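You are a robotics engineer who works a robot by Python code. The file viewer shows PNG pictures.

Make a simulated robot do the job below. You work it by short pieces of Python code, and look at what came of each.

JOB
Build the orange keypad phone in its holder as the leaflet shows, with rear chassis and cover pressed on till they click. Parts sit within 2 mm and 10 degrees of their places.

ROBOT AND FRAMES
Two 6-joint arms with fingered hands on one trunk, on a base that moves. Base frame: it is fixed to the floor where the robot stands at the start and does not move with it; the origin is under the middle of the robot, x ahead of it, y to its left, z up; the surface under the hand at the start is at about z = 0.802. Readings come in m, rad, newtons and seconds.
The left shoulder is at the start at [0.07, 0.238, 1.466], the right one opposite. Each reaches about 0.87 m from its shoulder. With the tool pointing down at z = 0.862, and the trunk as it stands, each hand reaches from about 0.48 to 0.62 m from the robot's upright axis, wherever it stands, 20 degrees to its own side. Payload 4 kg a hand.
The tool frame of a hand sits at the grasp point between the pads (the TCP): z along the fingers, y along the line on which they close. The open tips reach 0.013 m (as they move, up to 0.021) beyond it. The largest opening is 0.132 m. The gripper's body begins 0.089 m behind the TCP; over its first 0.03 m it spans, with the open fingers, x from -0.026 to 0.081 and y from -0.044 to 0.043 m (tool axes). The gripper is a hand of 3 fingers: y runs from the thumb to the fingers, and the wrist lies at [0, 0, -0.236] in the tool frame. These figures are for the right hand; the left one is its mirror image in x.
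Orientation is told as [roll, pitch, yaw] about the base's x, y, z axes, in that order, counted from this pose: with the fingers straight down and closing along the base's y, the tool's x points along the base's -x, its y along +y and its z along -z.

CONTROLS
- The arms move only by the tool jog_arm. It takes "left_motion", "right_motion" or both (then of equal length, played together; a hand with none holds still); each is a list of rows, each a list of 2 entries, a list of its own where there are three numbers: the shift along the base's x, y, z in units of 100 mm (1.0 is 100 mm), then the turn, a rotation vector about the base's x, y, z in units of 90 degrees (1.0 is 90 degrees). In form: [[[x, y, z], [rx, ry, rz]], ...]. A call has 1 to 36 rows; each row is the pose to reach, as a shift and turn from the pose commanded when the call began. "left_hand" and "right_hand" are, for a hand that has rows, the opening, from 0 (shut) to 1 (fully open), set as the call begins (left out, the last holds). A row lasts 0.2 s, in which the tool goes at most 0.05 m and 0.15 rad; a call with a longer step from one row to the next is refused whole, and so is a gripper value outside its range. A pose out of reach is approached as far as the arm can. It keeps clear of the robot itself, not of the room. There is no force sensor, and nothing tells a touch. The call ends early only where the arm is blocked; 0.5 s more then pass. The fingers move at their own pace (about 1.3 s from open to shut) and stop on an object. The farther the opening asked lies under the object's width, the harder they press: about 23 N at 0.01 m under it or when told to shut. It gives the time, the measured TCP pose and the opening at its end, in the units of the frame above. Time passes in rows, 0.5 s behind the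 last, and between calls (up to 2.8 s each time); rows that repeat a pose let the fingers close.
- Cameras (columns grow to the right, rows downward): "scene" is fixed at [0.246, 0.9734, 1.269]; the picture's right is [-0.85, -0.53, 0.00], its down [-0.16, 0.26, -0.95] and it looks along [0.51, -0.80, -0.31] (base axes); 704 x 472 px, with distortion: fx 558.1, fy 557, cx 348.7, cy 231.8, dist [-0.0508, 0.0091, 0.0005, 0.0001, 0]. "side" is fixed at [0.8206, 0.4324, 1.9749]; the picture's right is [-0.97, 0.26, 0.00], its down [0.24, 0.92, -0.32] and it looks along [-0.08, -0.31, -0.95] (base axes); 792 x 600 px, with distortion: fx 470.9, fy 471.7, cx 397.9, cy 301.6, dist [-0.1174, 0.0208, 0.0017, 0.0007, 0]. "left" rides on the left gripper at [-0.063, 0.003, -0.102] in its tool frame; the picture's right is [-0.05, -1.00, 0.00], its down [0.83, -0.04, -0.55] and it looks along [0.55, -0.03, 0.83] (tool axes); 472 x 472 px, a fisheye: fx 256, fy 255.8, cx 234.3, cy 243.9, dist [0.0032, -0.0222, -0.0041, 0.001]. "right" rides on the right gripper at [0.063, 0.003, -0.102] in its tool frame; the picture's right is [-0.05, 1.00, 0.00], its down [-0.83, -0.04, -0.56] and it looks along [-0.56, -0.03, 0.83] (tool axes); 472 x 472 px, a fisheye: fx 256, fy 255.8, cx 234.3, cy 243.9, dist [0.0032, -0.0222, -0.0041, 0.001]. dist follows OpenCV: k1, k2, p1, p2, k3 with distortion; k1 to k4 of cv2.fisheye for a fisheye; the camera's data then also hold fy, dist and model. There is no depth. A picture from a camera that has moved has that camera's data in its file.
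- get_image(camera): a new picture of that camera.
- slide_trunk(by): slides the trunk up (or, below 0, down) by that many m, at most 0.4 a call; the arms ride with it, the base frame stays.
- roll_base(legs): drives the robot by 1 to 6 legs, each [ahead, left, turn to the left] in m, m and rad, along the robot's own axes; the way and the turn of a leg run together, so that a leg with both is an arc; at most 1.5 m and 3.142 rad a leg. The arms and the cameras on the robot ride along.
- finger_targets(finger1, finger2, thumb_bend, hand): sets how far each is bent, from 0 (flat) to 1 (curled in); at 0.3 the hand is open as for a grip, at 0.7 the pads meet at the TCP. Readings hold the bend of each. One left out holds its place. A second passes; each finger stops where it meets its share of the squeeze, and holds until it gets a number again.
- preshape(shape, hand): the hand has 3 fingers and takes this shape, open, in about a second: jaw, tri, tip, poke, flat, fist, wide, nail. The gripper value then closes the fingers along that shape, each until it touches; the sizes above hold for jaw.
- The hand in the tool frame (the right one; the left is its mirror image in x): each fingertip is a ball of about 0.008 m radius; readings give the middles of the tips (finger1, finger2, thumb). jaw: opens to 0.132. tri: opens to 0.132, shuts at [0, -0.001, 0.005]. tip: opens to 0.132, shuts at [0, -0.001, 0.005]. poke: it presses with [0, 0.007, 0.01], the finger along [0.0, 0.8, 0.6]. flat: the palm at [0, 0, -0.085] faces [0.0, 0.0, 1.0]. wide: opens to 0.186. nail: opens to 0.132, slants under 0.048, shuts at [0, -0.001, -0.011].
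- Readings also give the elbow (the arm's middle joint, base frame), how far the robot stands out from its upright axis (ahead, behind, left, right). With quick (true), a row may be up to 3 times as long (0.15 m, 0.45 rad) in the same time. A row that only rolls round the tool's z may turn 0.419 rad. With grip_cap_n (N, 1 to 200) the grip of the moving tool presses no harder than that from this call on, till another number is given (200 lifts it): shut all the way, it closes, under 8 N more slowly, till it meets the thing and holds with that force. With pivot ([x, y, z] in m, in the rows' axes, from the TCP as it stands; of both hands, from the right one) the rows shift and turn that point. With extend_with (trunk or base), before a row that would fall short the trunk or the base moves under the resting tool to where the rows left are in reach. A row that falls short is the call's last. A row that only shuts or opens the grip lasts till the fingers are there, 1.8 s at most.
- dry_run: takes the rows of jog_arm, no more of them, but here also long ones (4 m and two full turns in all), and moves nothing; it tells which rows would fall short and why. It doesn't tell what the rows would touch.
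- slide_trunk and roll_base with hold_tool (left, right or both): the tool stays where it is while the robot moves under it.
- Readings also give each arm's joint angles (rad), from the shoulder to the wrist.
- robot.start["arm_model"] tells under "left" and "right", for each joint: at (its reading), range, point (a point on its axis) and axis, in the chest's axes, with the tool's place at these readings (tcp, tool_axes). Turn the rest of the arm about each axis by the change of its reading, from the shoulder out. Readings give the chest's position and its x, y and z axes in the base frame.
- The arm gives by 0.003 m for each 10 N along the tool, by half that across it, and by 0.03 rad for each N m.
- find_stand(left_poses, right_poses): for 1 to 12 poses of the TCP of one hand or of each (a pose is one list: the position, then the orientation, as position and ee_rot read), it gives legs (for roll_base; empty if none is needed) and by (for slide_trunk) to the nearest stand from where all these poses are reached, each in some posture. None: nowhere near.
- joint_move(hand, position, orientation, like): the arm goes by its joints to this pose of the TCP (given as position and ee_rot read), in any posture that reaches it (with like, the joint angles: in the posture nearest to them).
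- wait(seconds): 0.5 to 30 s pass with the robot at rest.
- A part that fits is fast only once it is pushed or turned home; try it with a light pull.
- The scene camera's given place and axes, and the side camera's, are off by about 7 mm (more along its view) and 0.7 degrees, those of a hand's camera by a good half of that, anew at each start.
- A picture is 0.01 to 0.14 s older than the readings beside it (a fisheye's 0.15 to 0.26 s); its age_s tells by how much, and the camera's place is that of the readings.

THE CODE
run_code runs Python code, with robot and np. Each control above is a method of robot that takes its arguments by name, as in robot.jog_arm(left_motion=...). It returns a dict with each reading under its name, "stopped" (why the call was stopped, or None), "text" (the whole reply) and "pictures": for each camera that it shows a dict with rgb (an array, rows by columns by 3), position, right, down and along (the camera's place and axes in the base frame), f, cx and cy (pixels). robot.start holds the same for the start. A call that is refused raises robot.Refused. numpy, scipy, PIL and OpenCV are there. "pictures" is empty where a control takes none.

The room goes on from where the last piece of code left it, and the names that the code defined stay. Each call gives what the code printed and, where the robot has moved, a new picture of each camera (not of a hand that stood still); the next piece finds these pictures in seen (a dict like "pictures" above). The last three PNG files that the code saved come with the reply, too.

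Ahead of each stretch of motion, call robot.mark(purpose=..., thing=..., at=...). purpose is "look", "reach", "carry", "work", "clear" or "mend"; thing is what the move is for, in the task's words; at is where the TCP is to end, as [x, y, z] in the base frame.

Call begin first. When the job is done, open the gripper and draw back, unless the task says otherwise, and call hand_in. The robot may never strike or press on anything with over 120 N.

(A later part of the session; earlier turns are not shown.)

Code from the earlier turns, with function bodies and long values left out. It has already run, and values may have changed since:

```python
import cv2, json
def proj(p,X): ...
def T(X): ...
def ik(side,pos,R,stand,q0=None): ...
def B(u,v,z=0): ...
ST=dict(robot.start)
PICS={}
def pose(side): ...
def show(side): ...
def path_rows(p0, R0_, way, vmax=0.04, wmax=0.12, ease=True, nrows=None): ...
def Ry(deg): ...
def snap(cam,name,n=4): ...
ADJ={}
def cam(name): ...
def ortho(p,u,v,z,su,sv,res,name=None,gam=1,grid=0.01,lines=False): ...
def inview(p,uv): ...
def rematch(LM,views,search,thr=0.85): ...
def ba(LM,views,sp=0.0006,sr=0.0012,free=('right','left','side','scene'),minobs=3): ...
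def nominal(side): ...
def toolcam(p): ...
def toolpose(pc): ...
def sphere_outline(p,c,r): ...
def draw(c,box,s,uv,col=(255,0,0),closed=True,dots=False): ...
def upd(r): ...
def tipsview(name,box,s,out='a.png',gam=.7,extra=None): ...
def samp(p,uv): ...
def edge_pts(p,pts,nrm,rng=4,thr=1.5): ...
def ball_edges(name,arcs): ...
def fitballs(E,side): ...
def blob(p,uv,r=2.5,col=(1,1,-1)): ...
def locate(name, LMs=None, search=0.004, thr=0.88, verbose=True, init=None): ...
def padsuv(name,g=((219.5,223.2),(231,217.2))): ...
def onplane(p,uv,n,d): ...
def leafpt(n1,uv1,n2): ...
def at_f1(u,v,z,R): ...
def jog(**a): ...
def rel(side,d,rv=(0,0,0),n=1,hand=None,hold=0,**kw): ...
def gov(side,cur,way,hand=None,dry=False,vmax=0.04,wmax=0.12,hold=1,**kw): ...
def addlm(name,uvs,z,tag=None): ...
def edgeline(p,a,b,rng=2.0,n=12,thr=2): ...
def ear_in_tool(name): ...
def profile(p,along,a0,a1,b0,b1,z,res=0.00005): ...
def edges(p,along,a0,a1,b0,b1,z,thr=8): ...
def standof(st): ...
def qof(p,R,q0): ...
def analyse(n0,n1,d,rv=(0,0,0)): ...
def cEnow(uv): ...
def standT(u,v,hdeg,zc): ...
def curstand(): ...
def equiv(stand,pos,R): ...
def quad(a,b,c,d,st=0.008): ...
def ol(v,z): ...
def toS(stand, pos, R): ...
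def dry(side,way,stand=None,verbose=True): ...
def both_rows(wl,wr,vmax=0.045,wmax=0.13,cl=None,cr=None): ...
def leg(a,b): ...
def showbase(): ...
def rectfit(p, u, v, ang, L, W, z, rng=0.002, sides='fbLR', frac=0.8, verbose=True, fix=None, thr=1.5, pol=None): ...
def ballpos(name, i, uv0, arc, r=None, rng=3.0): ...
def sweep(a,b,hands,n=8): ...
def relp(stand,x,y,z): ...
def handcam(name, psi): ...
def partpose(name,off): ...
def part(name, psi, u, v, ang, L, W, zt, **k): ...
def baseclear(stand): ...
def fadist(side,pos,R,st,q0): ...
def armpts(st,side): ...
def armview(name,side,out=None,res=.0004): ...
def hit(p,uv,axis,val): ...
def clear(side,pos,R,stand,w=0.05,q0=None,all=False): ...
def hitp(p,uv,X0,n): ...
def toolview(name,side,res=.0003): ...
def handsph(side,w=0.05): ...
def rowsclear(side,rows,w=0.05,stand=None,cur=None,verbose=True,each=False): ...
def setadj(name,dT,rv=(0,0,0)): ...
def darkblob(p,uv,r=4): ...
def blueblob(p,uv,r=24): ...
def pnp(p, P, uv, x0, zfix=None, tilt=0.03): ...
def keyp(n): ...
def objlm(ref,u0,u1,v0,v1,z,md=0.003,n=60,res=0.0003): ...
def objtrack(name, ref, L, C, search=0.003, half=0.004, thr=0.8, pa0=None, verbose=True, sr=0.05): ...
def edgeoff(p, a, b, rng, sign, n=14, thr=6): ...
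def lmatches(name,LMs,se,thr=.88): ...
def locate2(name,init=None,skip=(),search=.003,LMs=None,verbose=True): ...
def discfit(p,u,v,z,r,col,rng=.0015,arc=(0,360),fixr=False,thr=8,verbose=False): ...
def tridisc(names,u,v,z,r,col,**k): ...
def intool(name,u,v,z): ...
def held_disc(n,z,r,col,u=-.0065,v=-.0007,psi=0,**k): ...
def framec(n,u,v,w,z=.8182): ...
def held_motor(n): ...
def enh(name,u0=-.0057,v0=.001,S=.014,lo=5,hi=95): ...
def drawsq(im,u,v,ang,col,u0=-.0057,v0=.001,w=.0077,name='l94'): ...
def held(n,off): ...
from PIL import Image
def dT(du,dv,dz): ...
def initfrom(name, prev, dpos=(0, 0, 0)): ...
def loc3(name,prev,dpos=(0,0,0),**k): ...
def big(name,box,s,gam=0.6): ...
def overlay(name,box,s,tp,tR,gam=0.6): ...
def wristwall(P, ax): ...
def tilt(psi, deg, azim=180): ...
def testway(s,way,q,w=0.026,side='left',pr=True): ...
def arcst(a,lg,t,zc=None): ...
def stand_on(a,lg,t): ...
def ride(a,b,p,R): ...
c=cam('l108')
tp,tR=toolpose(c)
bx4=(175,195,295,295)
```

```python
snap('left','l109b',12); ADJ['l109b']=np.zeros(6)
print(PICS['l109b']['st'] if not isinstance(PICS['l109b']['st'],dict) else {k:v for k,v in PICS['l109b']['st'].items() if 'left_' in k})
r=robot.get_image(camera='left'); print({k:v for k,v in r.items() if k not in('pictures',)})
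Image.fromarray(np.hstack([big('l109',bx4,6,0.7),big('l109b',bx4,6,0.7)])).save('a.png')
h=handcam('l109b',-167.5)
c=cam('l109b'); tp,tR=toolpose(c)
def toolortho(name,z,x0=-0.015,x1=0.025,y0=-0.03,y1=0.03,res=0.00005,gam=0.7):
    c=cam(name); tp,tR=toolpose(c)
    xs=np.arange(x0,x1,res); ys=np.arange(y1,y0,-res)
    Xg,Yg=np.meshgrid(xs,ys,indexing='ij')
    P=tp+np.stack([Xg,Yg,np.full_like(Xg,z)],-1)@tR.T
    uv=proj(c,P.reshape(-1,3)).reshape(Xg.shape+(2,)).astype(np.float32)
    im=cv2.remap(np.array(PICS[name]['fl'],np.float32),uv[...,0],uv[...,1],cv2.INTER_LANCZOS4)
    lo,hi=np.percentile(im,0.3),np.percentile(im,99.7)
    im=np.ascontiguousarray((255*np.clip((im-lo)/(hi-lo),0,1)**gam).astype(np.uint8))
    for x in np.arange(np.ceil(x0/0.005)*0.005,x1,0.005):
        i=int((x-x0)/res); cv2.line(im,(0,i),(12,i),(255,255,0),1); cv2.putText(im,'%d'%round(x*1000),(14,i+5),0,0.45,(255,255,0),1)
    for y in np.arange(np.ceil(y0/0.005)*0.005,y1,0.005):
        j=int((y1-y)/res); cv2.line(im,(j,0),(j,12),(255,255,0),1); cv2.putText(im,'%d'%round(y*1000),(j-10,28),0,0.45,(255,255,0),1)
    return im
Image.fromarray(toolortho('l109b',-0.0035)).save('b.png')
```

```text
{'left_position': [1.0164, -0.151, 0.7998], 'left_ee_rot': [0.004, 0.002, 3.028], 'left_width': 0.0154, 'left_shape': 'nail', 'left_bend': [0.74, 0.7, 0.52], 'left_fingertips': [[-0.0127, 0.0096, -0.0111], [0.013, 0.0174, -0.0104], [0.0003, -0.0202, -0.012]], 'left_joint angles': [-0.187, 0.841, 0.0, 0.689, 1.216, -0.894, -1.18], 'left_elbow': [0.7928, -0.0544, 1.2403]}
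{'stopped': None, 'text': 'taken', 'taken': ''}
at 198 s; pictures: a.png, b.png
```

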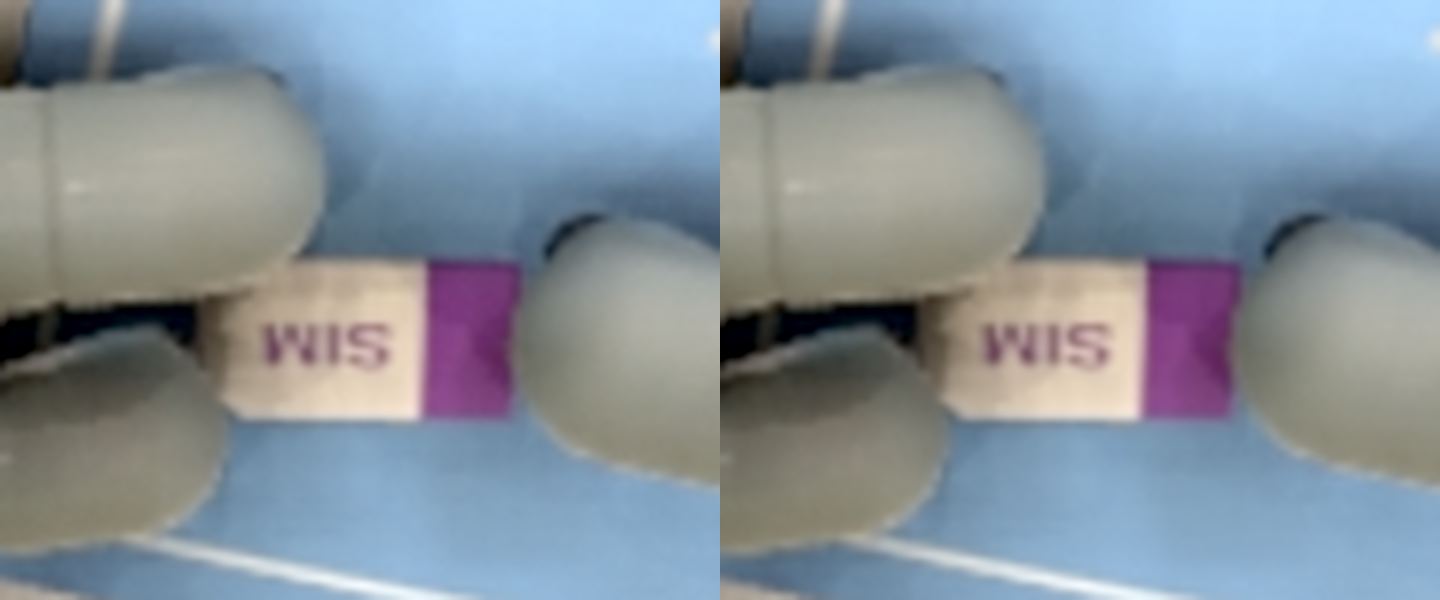

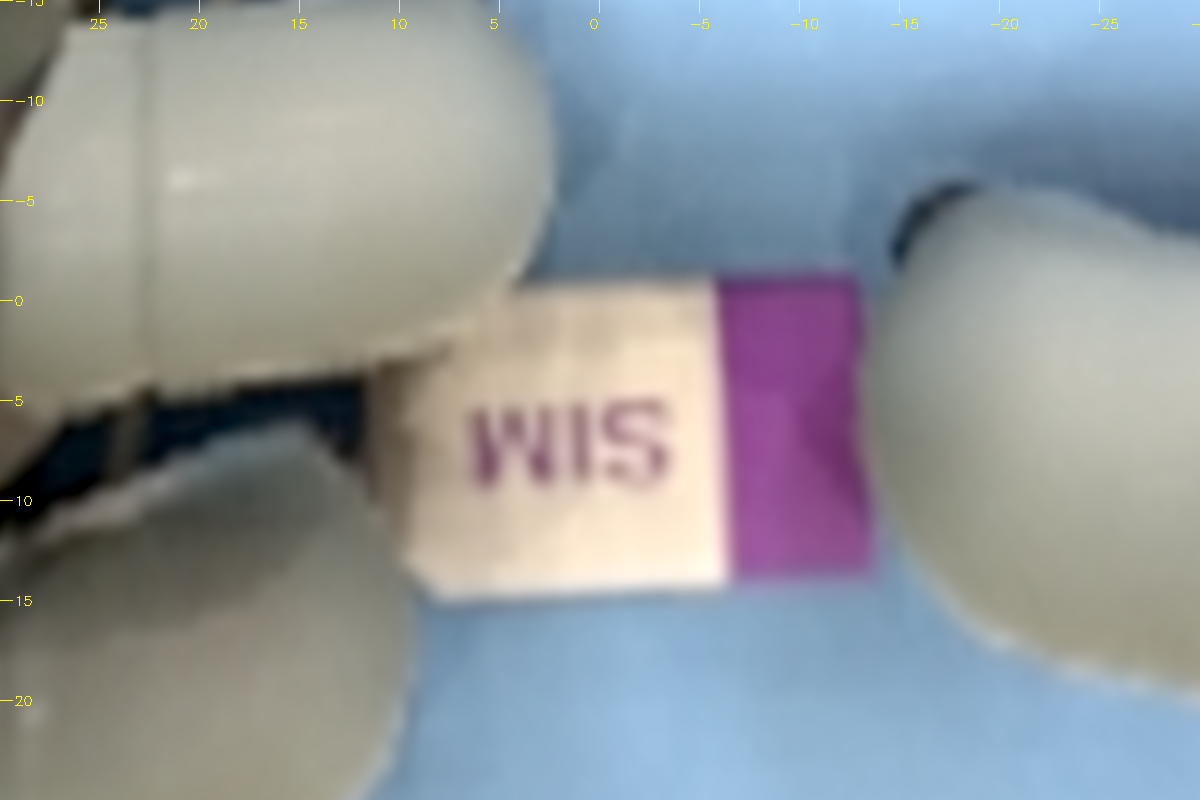

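```python
robot.mark(purpose='carry', thing='SIM card', at=[float(x) for x in B(0.592,-0.093,0.816)])
rel('left',(0,0,0.016),n=3,hold=1)
print(ST['left_fingertips'],ST['left_bend'])
snap('left','l110',8); ADJ['l110']=np.zeros(6)
Image.fromarray(toolortho('l110',-0.0035)).save('b.png')
```

```text
left pos [ 1.0183 -0.1498  0.8128] T [1.0122 0.1864 0.8128] rpy [  0.1   0.  173.5] w 0.0101 q [-0.265, 0.885, 0.0, 0.791, 1.25, -0.904, -1.114] base [0.3181, -0.1094, -1.335] chest 1.4555 t 199.3
[[-0.0128, 0.0048, -0.012], [0.0126, 0.0181, -0.0092], [-0.0005, -0.017, -0.0108]] [0.76, 0.69, 0.55]
at 199 s; pictures: scene, left, side, b.png
```

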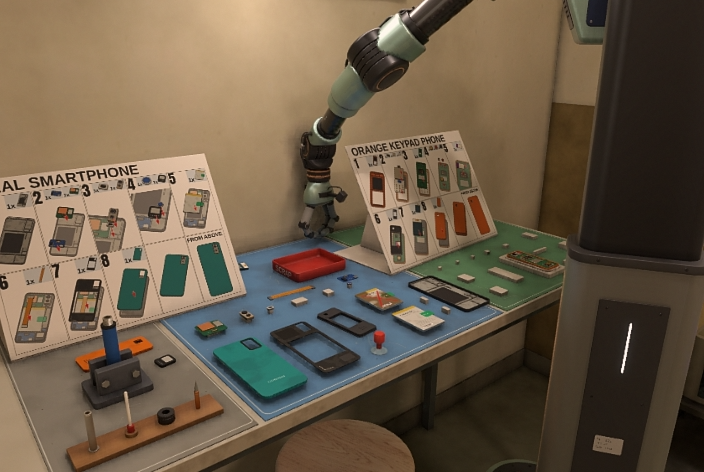

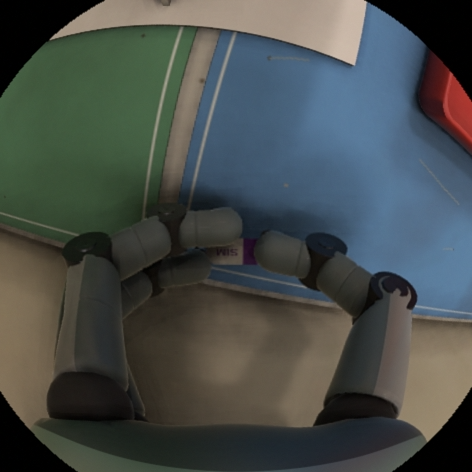

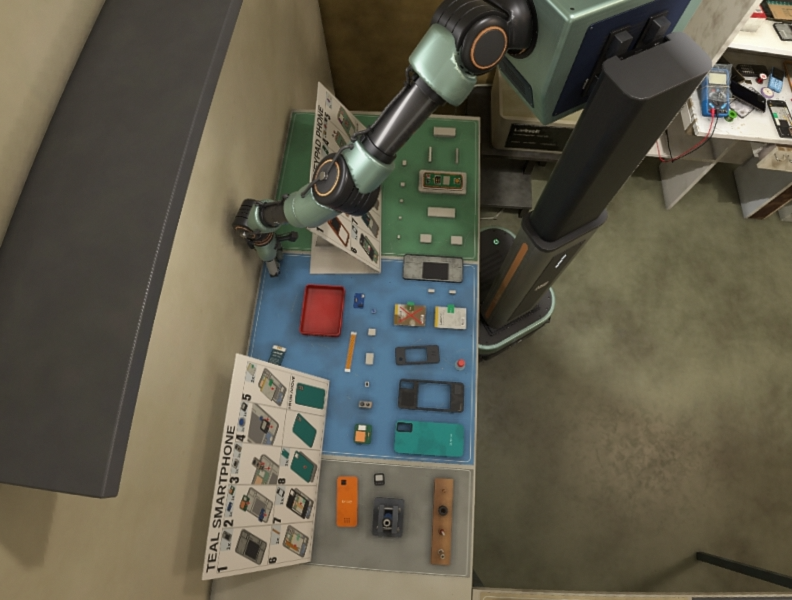

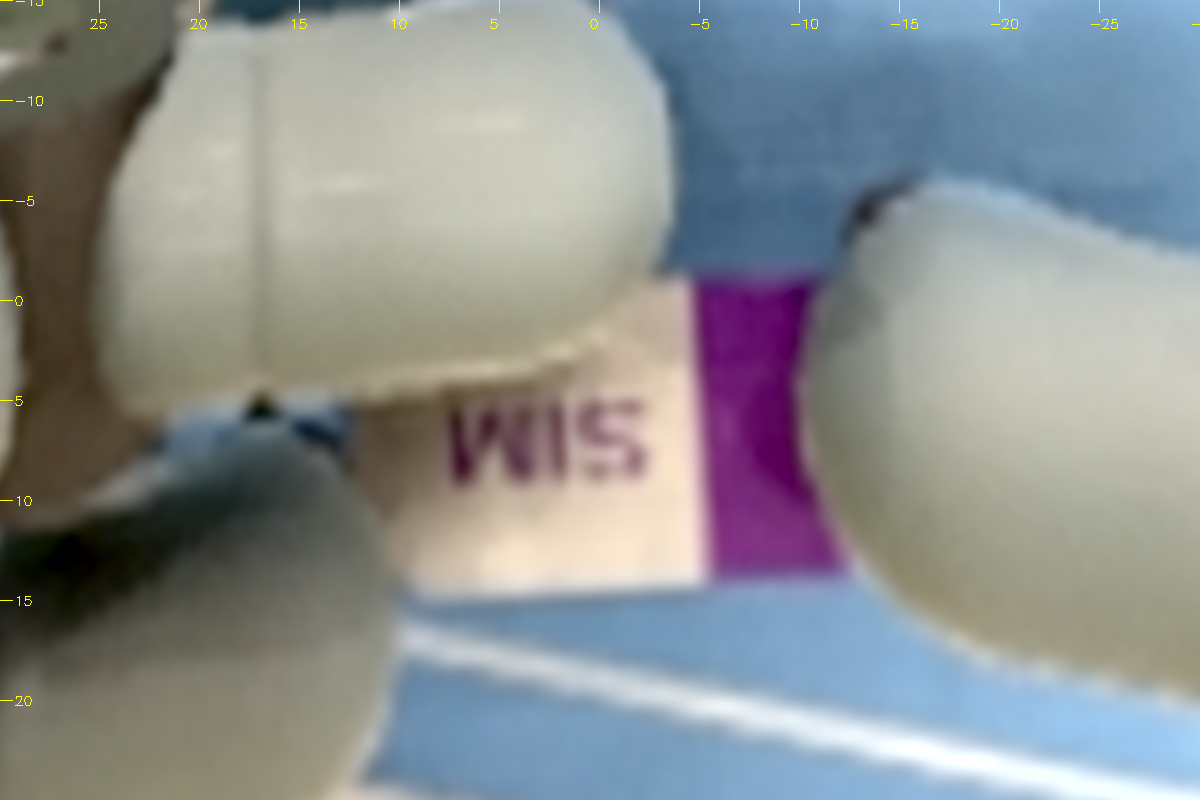

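```python
cs=curstand()
for (u,v,h) in [(0.1057,-0.0118,-39.8),(0.12,0.03,-40),(0.14,0.05,-42),(0.13,0.02,-36),(0.16,0.03,-45)]:
    s=standT(u,v,h,cs[3]); print(u,v,h,baseclear(s))
    for nm,p,R,q0 in [('hold180',B(0.592,-0.093,0.815),Ry(-180),[0.1,0.1,0,1.2,0,-1.3,-0.9]),('hold0',B(0.571,-0.093,0.815),Ry(0),[0.1,0.1,0,1.2,0,-1.3,2.2]),('hold0hi',B(0.571,-0.093,0.88),Ry(0),[0.1,0.1,0,1.2,0,-1.3,2.2]),('chas7',B(0.618,0.421,0.799),Ry(7),[-0.2,0.7,0,0.8,1.2,-0.9,1.8]),('chas-173',B(0.618,0.421,0.799),Ry(-173),[-0.2,0.7,0,0.8,1.2,-0.9,-1.3])]:
        q,e,P=ik('left',p,R,s,np.array(q0,float)); print('   ',nm,q.round(2),round(float(e),4))
```

```text
0.1057 -0.0118 -39.8 ('step', 0.115)
    hold180 [ 0.07  0.02  0.    1.31  0.02 -1.39 -0.88] 0.0
    hold0 [ 0.02 -0.01  0.    1.38 -0.01 -1.39  2.27] 0.0
    hold0hi [-0.02 -0.01  0.    1.62 -0.01 -1.61  2.26] 0.0
    chas7 [-0.55  0.9   0.    0.91  1.43 -0.74  1.6 ] 0.0
    chas-173 [-0.55  0.9   0.    0.91  1.43 -0.74 -1.55] 0.0
0.12 0.03 -40 ('step', 0.155)
    hold180 [ 0.12 -0.06  0.    1.25 -0.07 -1.37 -0.85] 0.0
    hold0 [ 0.07 -0.1   0.    1.31 -0.1  -1.38  2.3 ] 0.0
    hold0hi [ 0.03 -0.12  0.    1.56 -0.12 -1.59  2.27] 0.0
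    chas7 [-0.64  0.9   0.    1.12  1.28 -0.72  1.84] 0.0
    chas-173 [-0.64  0.9   0.    1.12  1.28 -0.72 -1.3 ] 0.0
0.14 0.05 -42 ('stool', 0.143)
    hold180 [ 0.09 -0.1   0.    1.28 -0.1  -1.38 -0.81] 0.0
    hold0 [ 0.04 -0.13  0.    1.33 -0.14 -1.38  2.34] 0.0
    hold0hi [ 0.   -0.16  0.    1.58 -0.16 -1.59  2.3 ] 0.0
    chas7 [-0.76  0.91  0.    1.24  1.24 -0.65  1.98] 0.0
    chas-173 [-0.76  0.91  0.    1.24  1.24 -0.65 -1.16] 0.0
0.13 0.02 -36 ('step', 0.149)
    hold180 [ 0.12 -0.13  0.    1.24 -0.13 -1.37 -0.9 ] 0.0
    hold0 [ 0.07 -0.16  0.    1.3  -0.17 -1.37  2.24] 0.0
    hold0hi [ 0.03 -0.2   0.    1.55 -0.2  -1.58  2.2 ] 0.0
    chas7 [-0.57  0.88  0.    1.13  1.2  -0.78  1.83] 0.0
    chas-173 [-0.57  0.88  0.    1.13  1.2  -0.78 -1.31] 0.0
0.16 0.03 -45 ('stool', 0.152)
    hold180 [-0.04 -0.05  0.    1.43 -0.05 -1.4  -0.78] 0.0
    hold0 [-0.08 -0.09  0.    1.48 -0.09 -1.4   2.37] 0.0
    hold0hi [-0.12 -0.11  0.    1.72 -0.11 -1.6   2.34] 0.0
    chas7 [-0.9   0.92  0.    1.22  1.39 -0.53  1.91] 0.0
    chas-173 [-0.9   0.92  0.    1.22  1.39 -0.53 -1.23] 0.0
at 199 s; pictures: none, as the robot has not moved
```

```python
cur=toolpose(cam('l110'))
way=[(B(0.992,0.235,0.846),Ry(-168)),(B(0.955,0.298,0.868),Ry(-168))]
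rows=path_rows(cur[0],cur[1],way,vmax=0.025)
o=rowsclear('left',rows,w=0.026,cur=cur)
t=robot.dry_run(left_motion=rows)['text']; print(t[:60])
if t.startswith('every row'):
    r=jog(left_motion=rows); show('left')
    print(ST['left_fingertips'])
    snap('left','l111',6); ADJ['l111']=np.zeros(6)
    Image.fromarray(toolortho('l111',-0.0035)).save('b.png')
    cs=curstand(); WL3=standT(0.108,-0.008,-40.5,cs[3]); lg=leg(cs,WL3); print(lg)
    p0,R0_=pose('left'); q=np.array(ST['left_joint angles'])
    for t in np.linspace(0,1,7):
        s=stand_on(cs,lg,t); p,R=ride(cs,s,p0,R0_)
        c,q,e=clear('left',p,R,s,w=0.026,q0=q,all=True); print(round(t,1),T(p).round(3),c,round(float(e),4),baseclear(s))
```

```text
left 7 rows; min clear (d,sphere,row) {'orange': (0.045, 17, 0), 'wall': (0.003, 12, 0), 'tray': (0.05, 0, 5)} ikerr 0.0 q6 min -0.89 q2 0.92 1.2 elbow min 0.87 q7 -1.19 -1.05
every row is in reach
left fingertips at the last pose, as n
left pos [ 1.0006 -0.0267  0.8696] T [0.9558 0.2972 0.8696] rpy [  0.1   0.2 173. ] w 0.0099 q [-1.042, 1.208, 0.0, 1.152, 1.946, -0.529, -1.204] base [0.3181, -0.1094, -1.335] chest 1.4555 t 201.0
[[-0.0116, 0.0043, -0.0118], [0.0126, 0.0181, -0.0092], [-0.0005, -0.017, -0.0108]]
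[-0.14483860877451107, -0.17782901084800365, 0.30001975356736255]
0.0 [0.956 0.297 0.87 ] {'wall': (0.056, 12), 'tray': (0.051, 0)} 0.0 ('stool', 0.048)
0.2 [0.902 0.331 0.87 ] {'tray': (0.047, 0)} 0.0 ('stool', 0.079)
0.3 [0.847 0.363 0.87 ] {'tray': (0.047, 0)} 0.0 ('stool', 0.107)
0.5 [0.79  0.392 0.87 ] {'tray': (0.048, 1)} 0.0 ('step', 0.128)
0.7 [0.732 0.417 0.87 ] {} 0.0 ('step', 0.126)
0.8 [0.672 0.44  0.87 ] {} 0.0 ('step', 0.122)
1.0 [0.612 0.46  0.87 ] {} 0.0 ('step', 0.118)
at 201 s; pictures: scene, left, side, b.png
```

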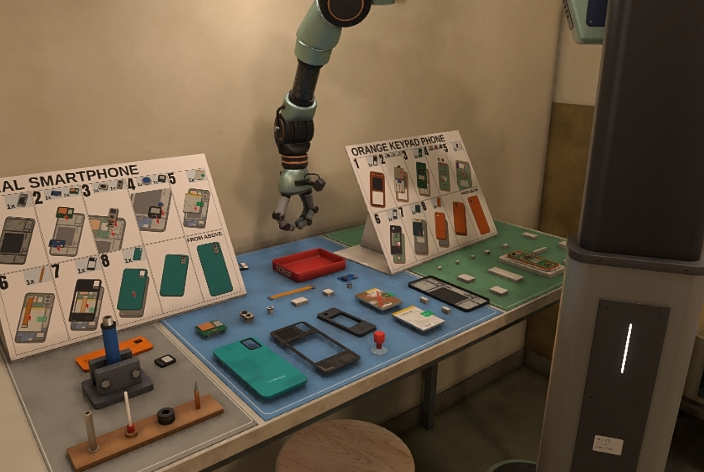

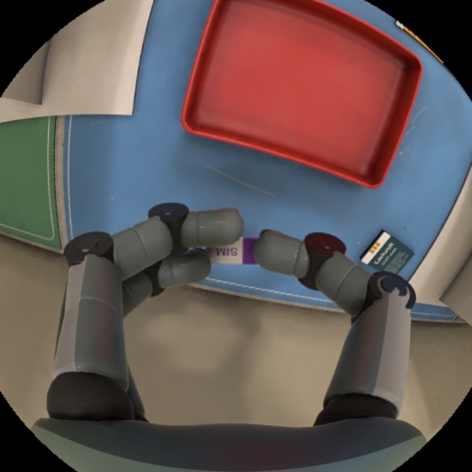

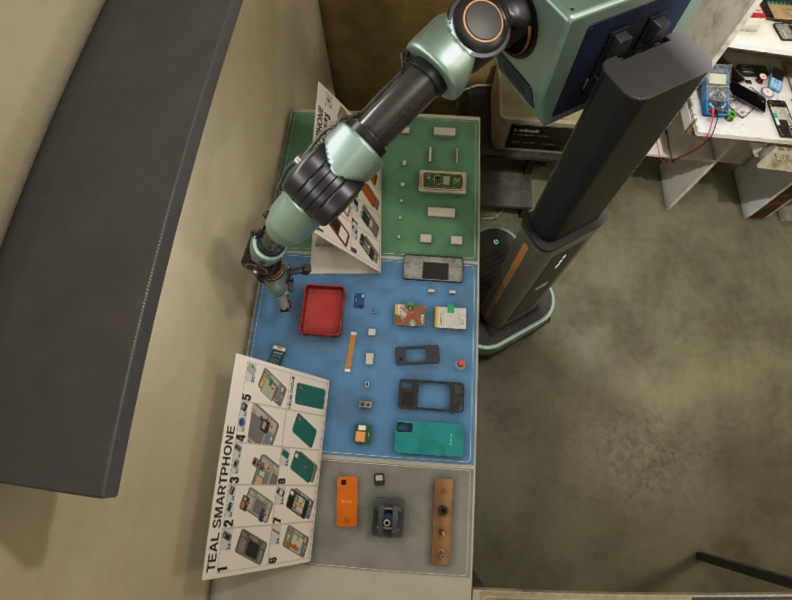

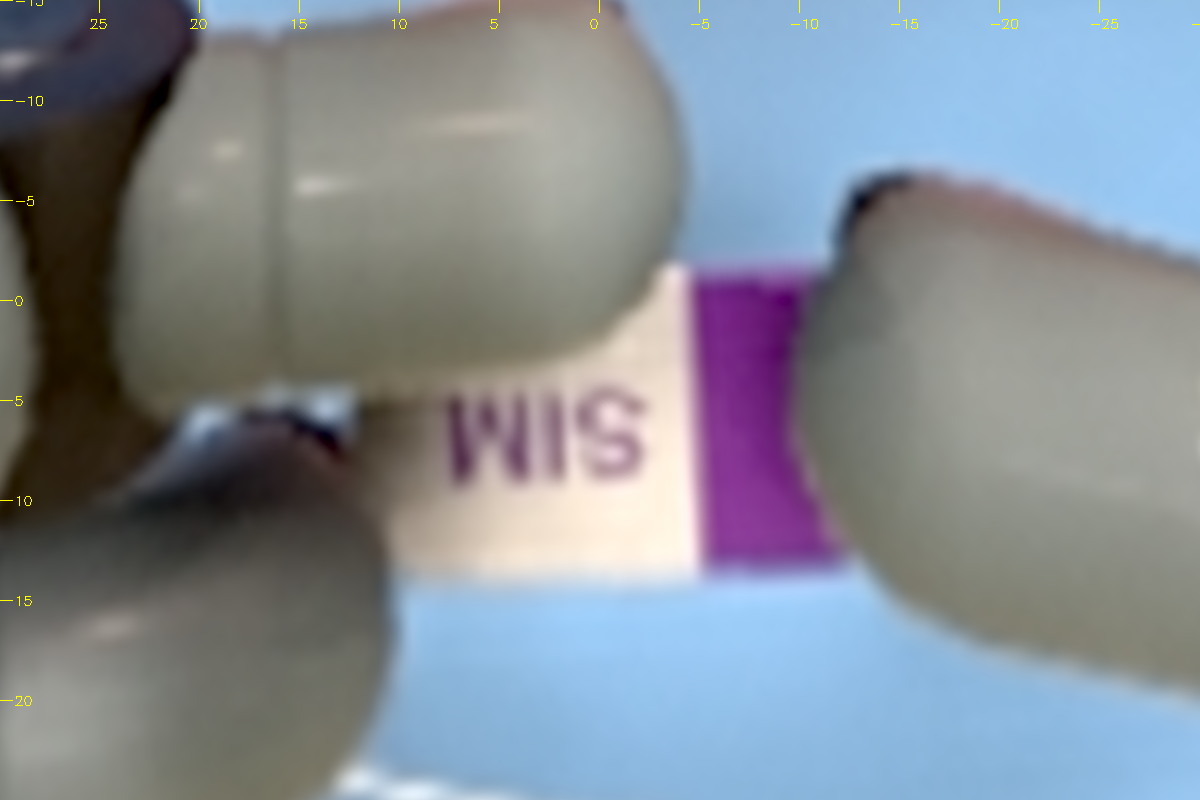

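```python
r=robot.roll_base(legs=[lg]); upd(r); showbase(); show('left')
print(ST['left_fingertips'])
snap('left','l112',6)
r=locate('l112',search=0.008)
Image.fromarray(toolortho('l112',-0.0035)).save('b.png')
```

```text
stand T [ 0.1063 -0.015 ] heading rel -40.1 chest 1.456 stopped None t 203.4
left pos [0.7215 0.235  0.8701] T [0.6073 0.455  0.8701] rpy [   0.     0.1 -169.3] w 0.0099 q [-1.038, 1.206, 0.0, 1.152, 1.941, -0.532, -1.199] base [0.0958, -0.0485, -1.028] chest 1.456 t 203.4
[[-0.0116, 0.0043, -0.0118], [0.0126, 0.0181, -0.0092], [-0.0005, -0.017, -0.0108]]
l112 n 36 med 0.2 adj [-0.0009 -0.0033  0.0023 -0.0041  0.0008 -0.0014] tool T [0.6046 0.4549 0.8689] rpy [   0.04    0.04 -169.55]
at 203 s; pictures: scene, right, left, side, b.png
```

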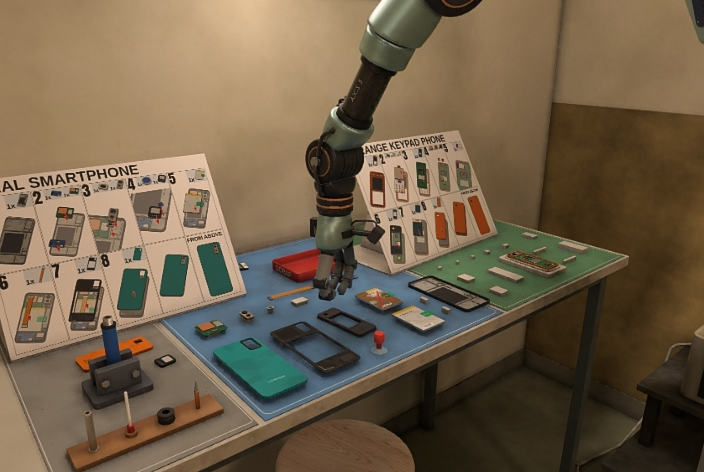

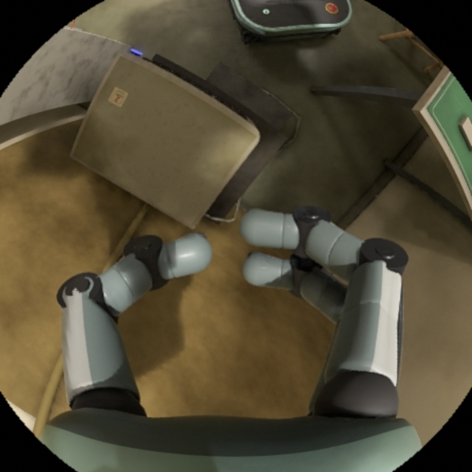

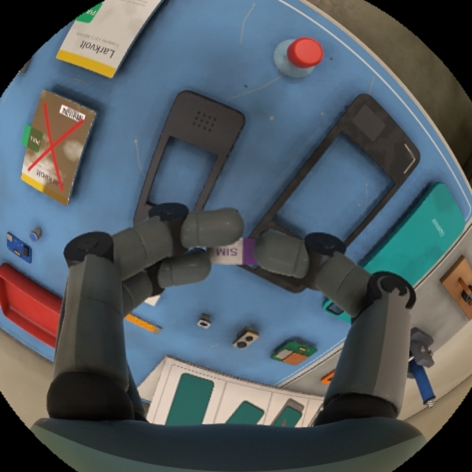

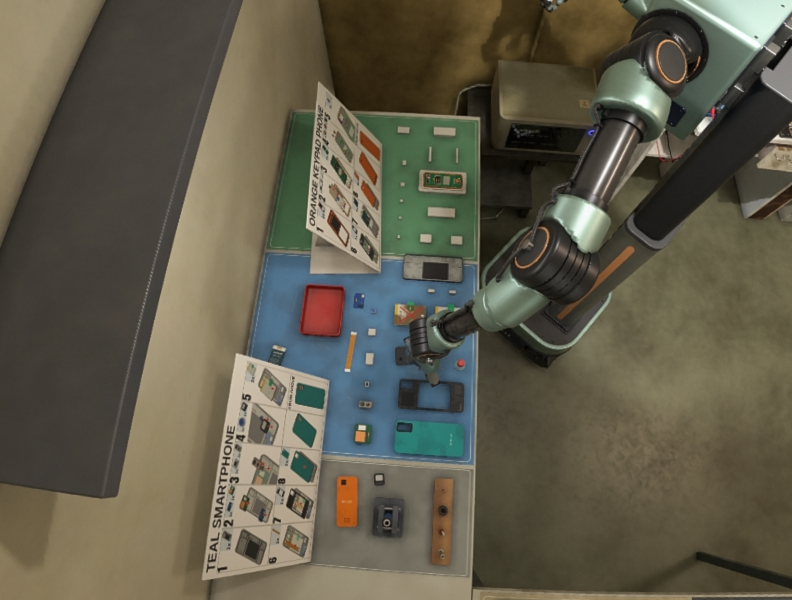

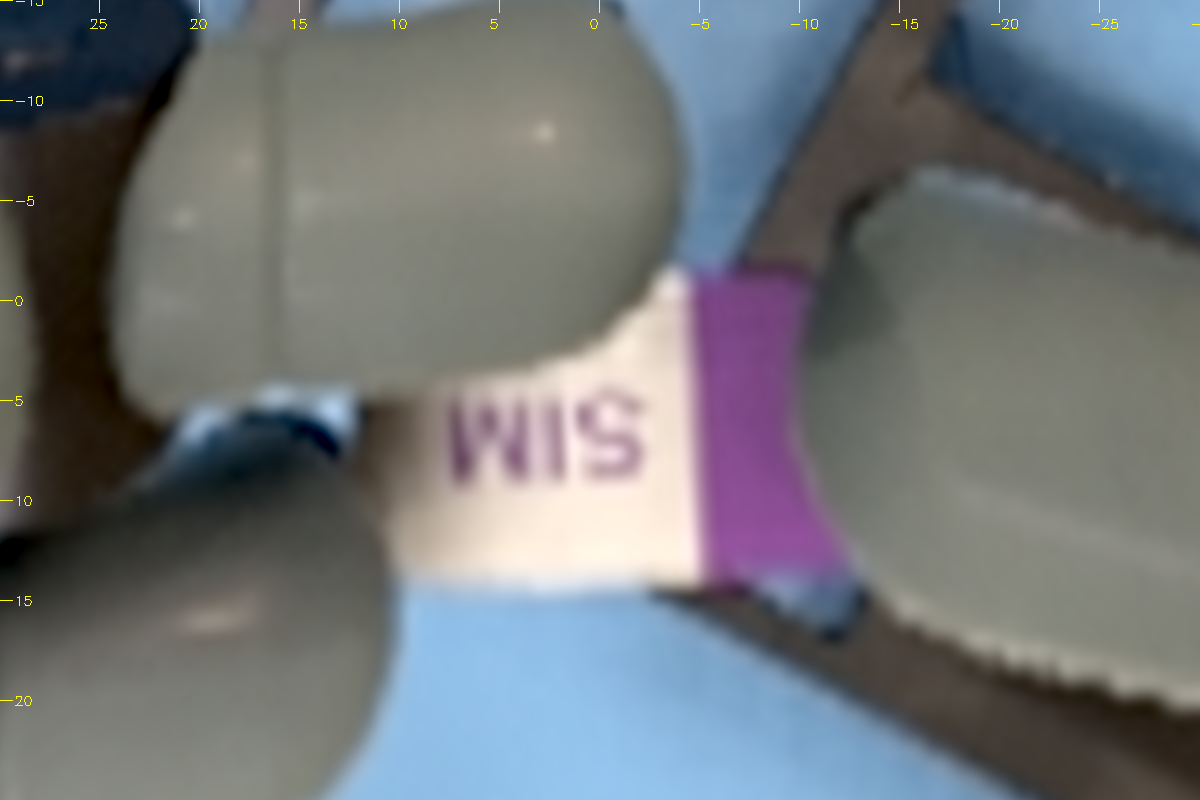

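```python
cur=toolpose(cam('l112'))
way=[(B(0.598,0.20,0.878),Ry(-166)),(B(0.583,-0.05,0.853),Ry(-180)),(B(0.5795,-0.0923,0.826),Ry(-182.8))]
rows=path_rows(cur[0],cur[1],way,vmax=0.04)
o=rowsclear('left',rows,w=0.026,cur=cur)
t=robot.dry_run(left_motion=rows)['text']; print(t[:60])
if t.startswith('every row'):
    r=jog(left_motion=rows+[rows[-1]]); show('left')
    print(ST['left_fingertips'])
    snap('left','l113',8)
    r=locate('l113',search=0.008); r=locate2('l113'); r=locate2('l113')
    Image.fromarray(toolortho('l113',-0.0035,x0=-0.02,x1=0.03)).save('b.png')
```

```text
left 16 rows; min clear (d,sphere,row) {} ikerr 0.0 q6 min -1.52 q2 0.02 1.35 elbow min 1.25 q7 -1.09 -0.41
every row is in reach
left fingertips at the last pose, as n
left pos [ 0.521  -0.2744  0.8267] T [ 0.5816 -0.0919  0.8267] rpy [ -0.2  -0.1 158.4] w 0.0 q [0.009, 0.023, 0.0, 1.424, 0.021, -1.433, -0.925] base [0.0959, -0.0485, -1.028] chest 1.4568 t 207.1
[[-0.0116, 0.003, -0.0109], [0.0117, 0.0049, -0.0118], [0.0004, -0.0051, -0.0128]]
l113 n 29 med 0.42 adj [-0.0032 -0.0005  0.0032 -0.0041  0.0039  0.0006] tool T [ 0.582  -0.0956  0.8252] rpy [  0.15  -0.05 158.39]
h_far 0.06  h_near -0.17  h_L1 0.32  h_L2 0.01  h_R2 -0.13  p_far -0.01  p_near 0.65  p_L2 0.11  p_R2 -0.04  
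 l113 pts 29 adj [-0.0037 -0.0004  0.003  -0.0043  0.0017 -0.0007] tool T [581.92 -95.86 825.4 ] rp [ 0.   -0.06] psi 177.2
h_far 0.06  h_near -0.18  h_L1 0.34  h_L2 0.02  h_R2 -0.13  p_far -0.01  p_near 0.65  p_L2 0.11  p_R2 -0.05  
 l113 pts 29 adj [-0.0037 -0.0004  0.003  -0.0043  0.0017 -0.0007] tool T [581.92 -95.86 825.4 ] rp [ 0.   -0.06] psi 177.2
at 207 s; pictures: scene, left, side, b.png
```

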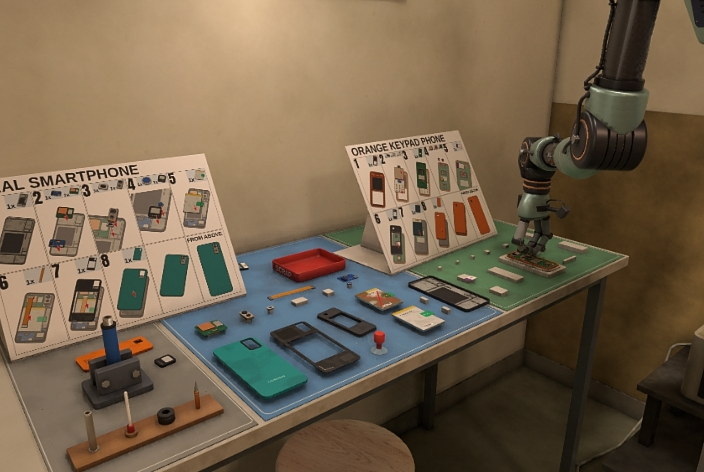

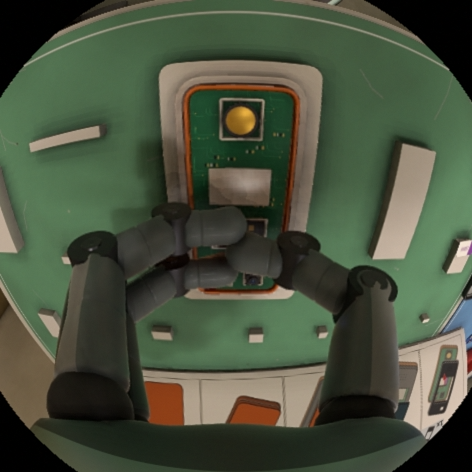

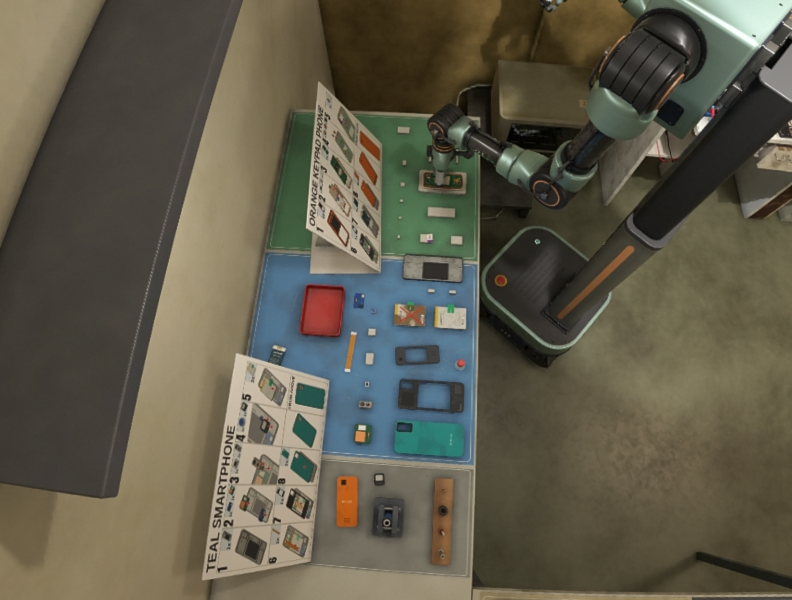

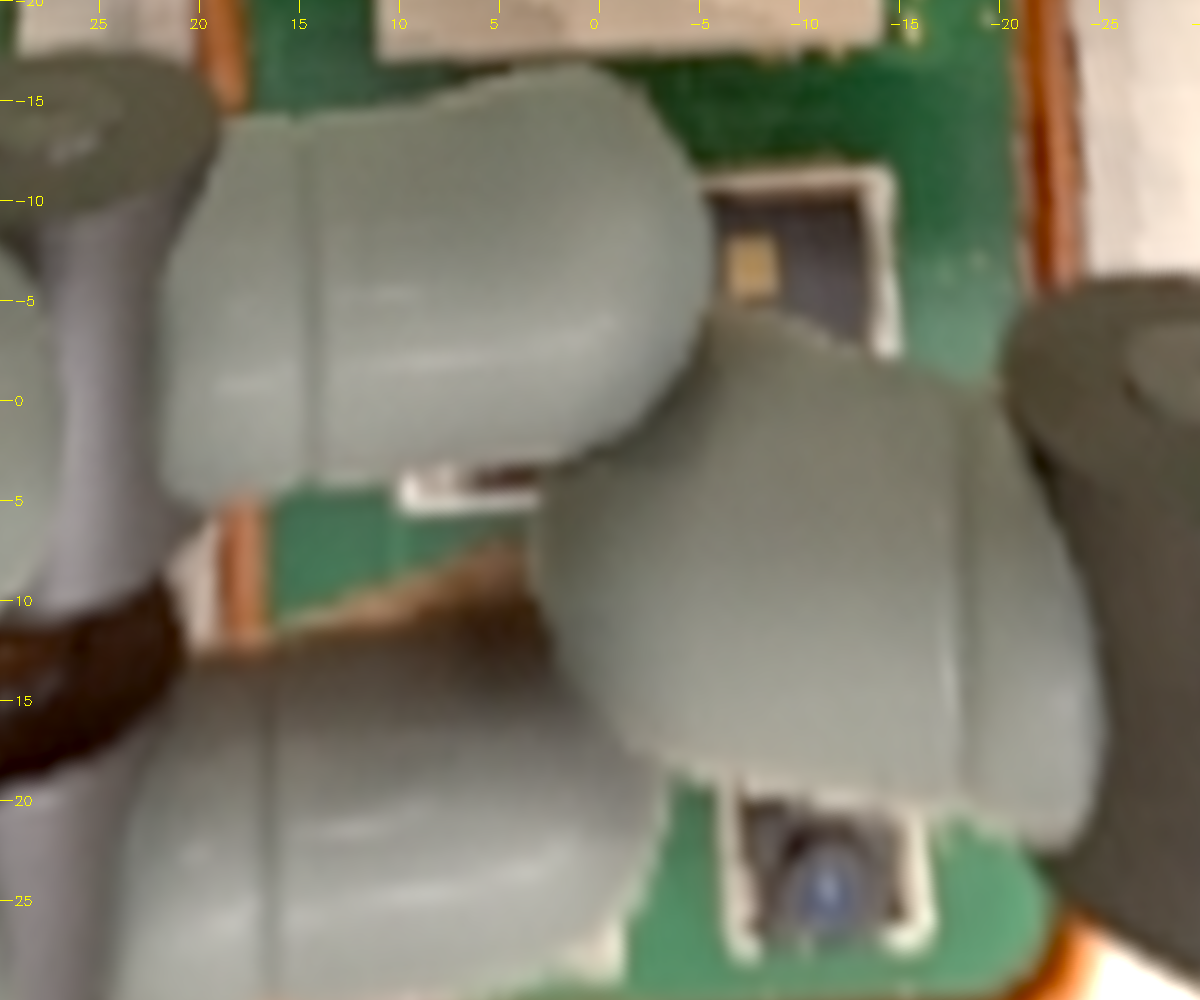

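```python
snap('side','s113',12); snap('scene','c113',12); snap('left','l113b',12); initfrom('l113b','l113')
ims=[big('s113',(408,222,468,257),8,0.9), big('c113',(445,278,505,313),8,0.9)]
Image.fromarray(np.vstack([np.hstack(ims), np.hstack([big('l113b',(412,235,472,280),8,0.8)[:280],big('sd_s',(408,222,468,257),8,0.9)])])).save('a.png')
ims=[ortho(cam(n),0.615,0.10,0.808,0.08,0.08,0.00017,gam=0.8,grid=0.01) for n in ('l113b','s113','c113')]
Image.fromarray(np.hstack(ims)).save('b.png')
```

```text
at 207 s; pictures: a.png, b.png
```

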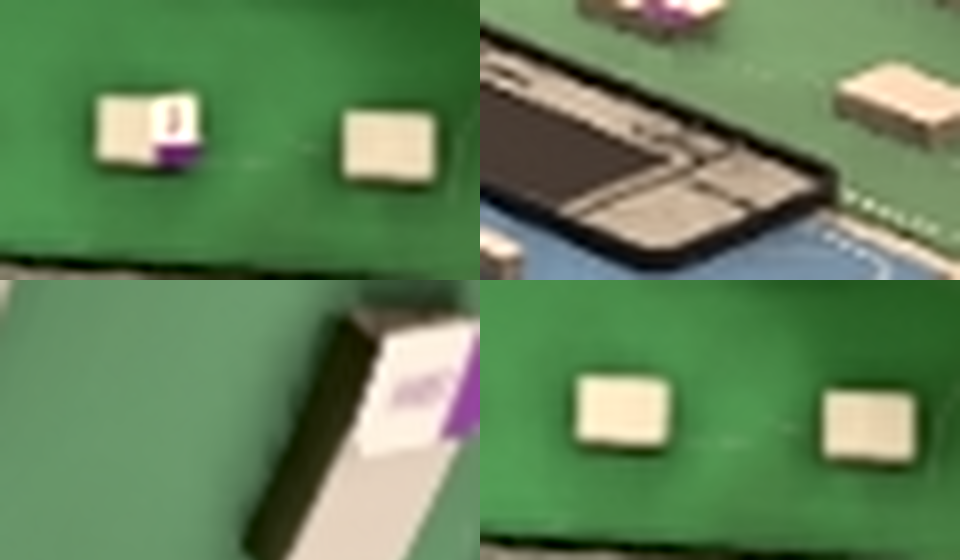

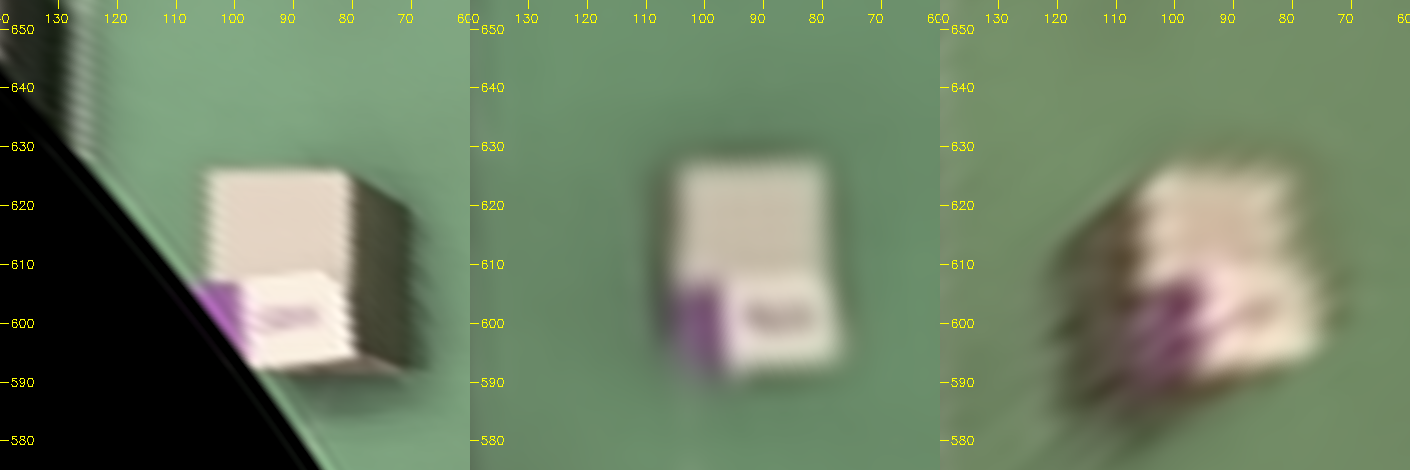

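```python
robot.mark(purpose='mend', thing='SIM card', at=[float(x) for x in B(0.6005,0.0915,0.805)])
cur=toolpose(cam('l113'))
way=[(B(0.586,-0.05,0.845),Ry(-198)),(B(0.597,0.05,0.842),Ry(-245)),(B(0.6005,0.0915,0.824),Ry(-264))]
rows=path_rows(cur[0],cur[1],way,vmax=0.04,wmax=0.14)
o=rowsclear('left',rows,w=0.016,cur=cur)
t=robot.dry_run(left_motion=rows)['text']; print(t[:60])
if t.startswith('every row'):
    r=jog(left_motion=rows+[rows[-1]],left_hand=0.125); show('left')
    print(ST['left_fingertips'])
    snap('left','l114',8)
    r=locate('l114',search=0.008); r=locate('l114')
    c=cam('l114')
    for z in (0.8075,0.8085,0.8095):
        x=rectfit(c,0.6005,0.092,96,0.025,0.015,z,rng=0.002,frac=0.6)
    Image.fromarray(ortho(c,0.603,0.092,0.8085,0.06,0.06,0.00007,gam=0.9,grid=0.01)).save('b.png')
```

```text
left 12 rows; min clear (d,sphere,row) {} ikerr 0.0 q6 min -1.48 q2 0.04 0.48 elbow min 1.45 q7 -2.34 -1.0
every row is in reach
left fingertips at the last pose, as n
left pos [ 0.5997 -0.1017  0.8253] T [0.6005 0.097  0.8253] rpy [-0.1  0.3 77.1] w 0.0147 q [-0.319, 0.506, 0.0, 1.59, 0.506, -1.262, -2.33] base [0.0959, -0.0485, -1.028] chest 1.4559 t 209.9
[[-0.0122, 0.0156, -0.0114], [0.0119, 0.016, -0.0101], [0.0001, -0.0187, -0.012]]
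l114 n 47 med 0.36 adj [-0.0016  0.0021  0.0026 -0.0012 -0.0038  0.0121] tool T [0.6006 0.0933 0.8252] rpy [ 0.15  0.28 77.78]
l114 n 47 med 0.37 adj [-0.0016  0.0021  0.0026 -0.0012 -0.0038  0.0121] tool T [0.6006 0.0933 0.8252] rpy [ 0.16  0.28 77.78]
rect u 600.42 v 91.15 ang 97.51 L 26.25 W 15.51 {'f': 9, 'b': 24, 'L': 24, 'R': 14}
rect u 600.34 v 91.70 ang 97.55 L 26.04 W 15.37 {'f': 9, 'b': 24, 'L': 24, 'R': 14}
rect u 600.21 v 92.22 ang 97.71 L 25.81 W 15.13 {'f': 9, 'b': 24, 'L': 23, 'R': 16}
at 210 s; pictures: scene, left, side, b.png
```

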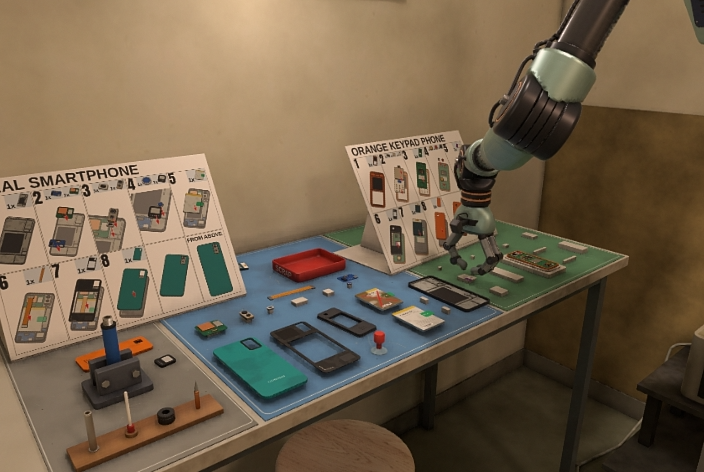

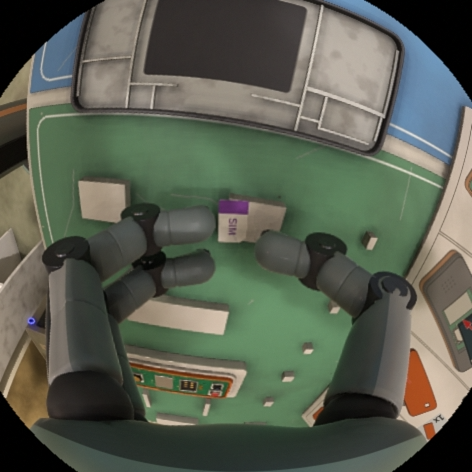

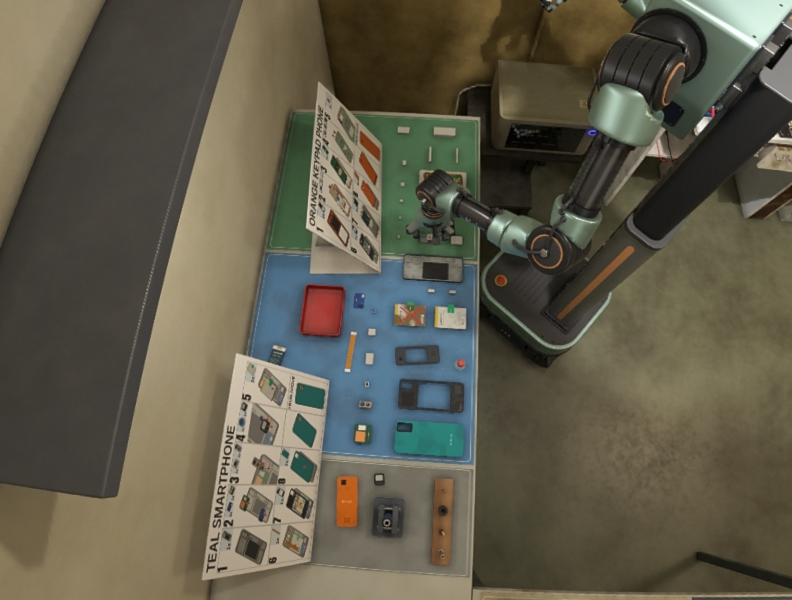

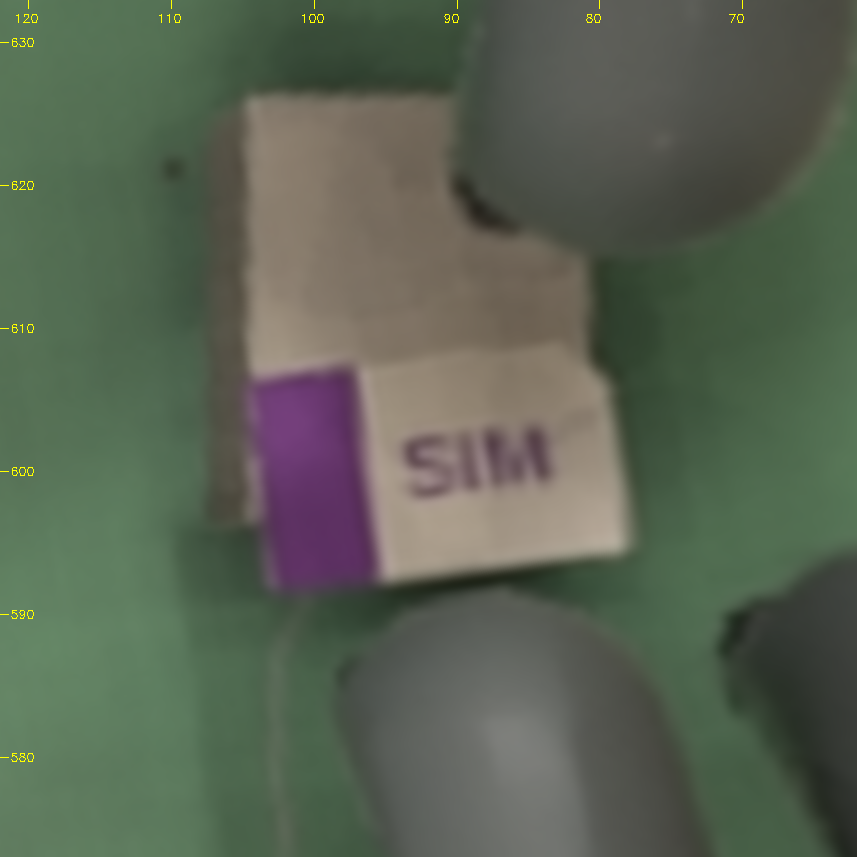

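```python
rel('left',dT(0.0001,-0.0023,-0.0195),n=4,hold=2)
print(ST['left_fingertips'])
snap('left','l115',8)
r=loc3('l115','l114',dT(0.0001,-0.0023,-0.0195)); r=locate('l115'); r=locate('l115')
Image.fromarray(np.hstack([toolortho('l114',-0.0035,x0=-0.022,x1=0.022,y0=-0.022,y1=0.022,res=0.00006),toolortho('l115',-0.0032,x0=-0.022,x1=0.022,y0=-0.022,y1=0.022,res=0.00006)])).save('b.png')
```

```text
left pos [ 0.598  -0.1045  0.8063] T [0.5998 0.0938 0.8063] rpy [-0.3  0.3 77.3] w 0.0154 q [-0.291, 0.463, 0.0, 1.518, 0.473, -1.227, -2.361] base [0.0959, -0.0485, -1.028] chest 1.456 t 211.2
[[-0.0122, 0.0156, -0.0114], [0.0119, 0.016, -0.0101], [0.0007, -0.0172, -0.0123]]
h_far 0.14  h_L1 0.19  h_L2 -0.13  p_far -0.70  p_R2 0.03  
 l115 pts 48 adj [-0.0002  0.0021  0.003   0.0015  0.     -0.0005] tool T [599.53  91.47 805.65] rp [-0.18  0.42] psi 96.0
l115 n 34 med 0.32 adj [ 0.0003  0.0025  0.0032 -0.0028  0.0029  0.0021] tool T [0.5997 0.0914 0.8054] rpy [ 0.06  0.19 77.23]
l115 n 33 med 0.35 adj [ 0.0003  0.0025  0.0032 -0.0028  0.0032  0.0022] tool T [0.5997 0.0914 0.8054] rpy [ 0.08  0.19 77.23]
at 211 s; pictures: scene, left, side, b.png
```

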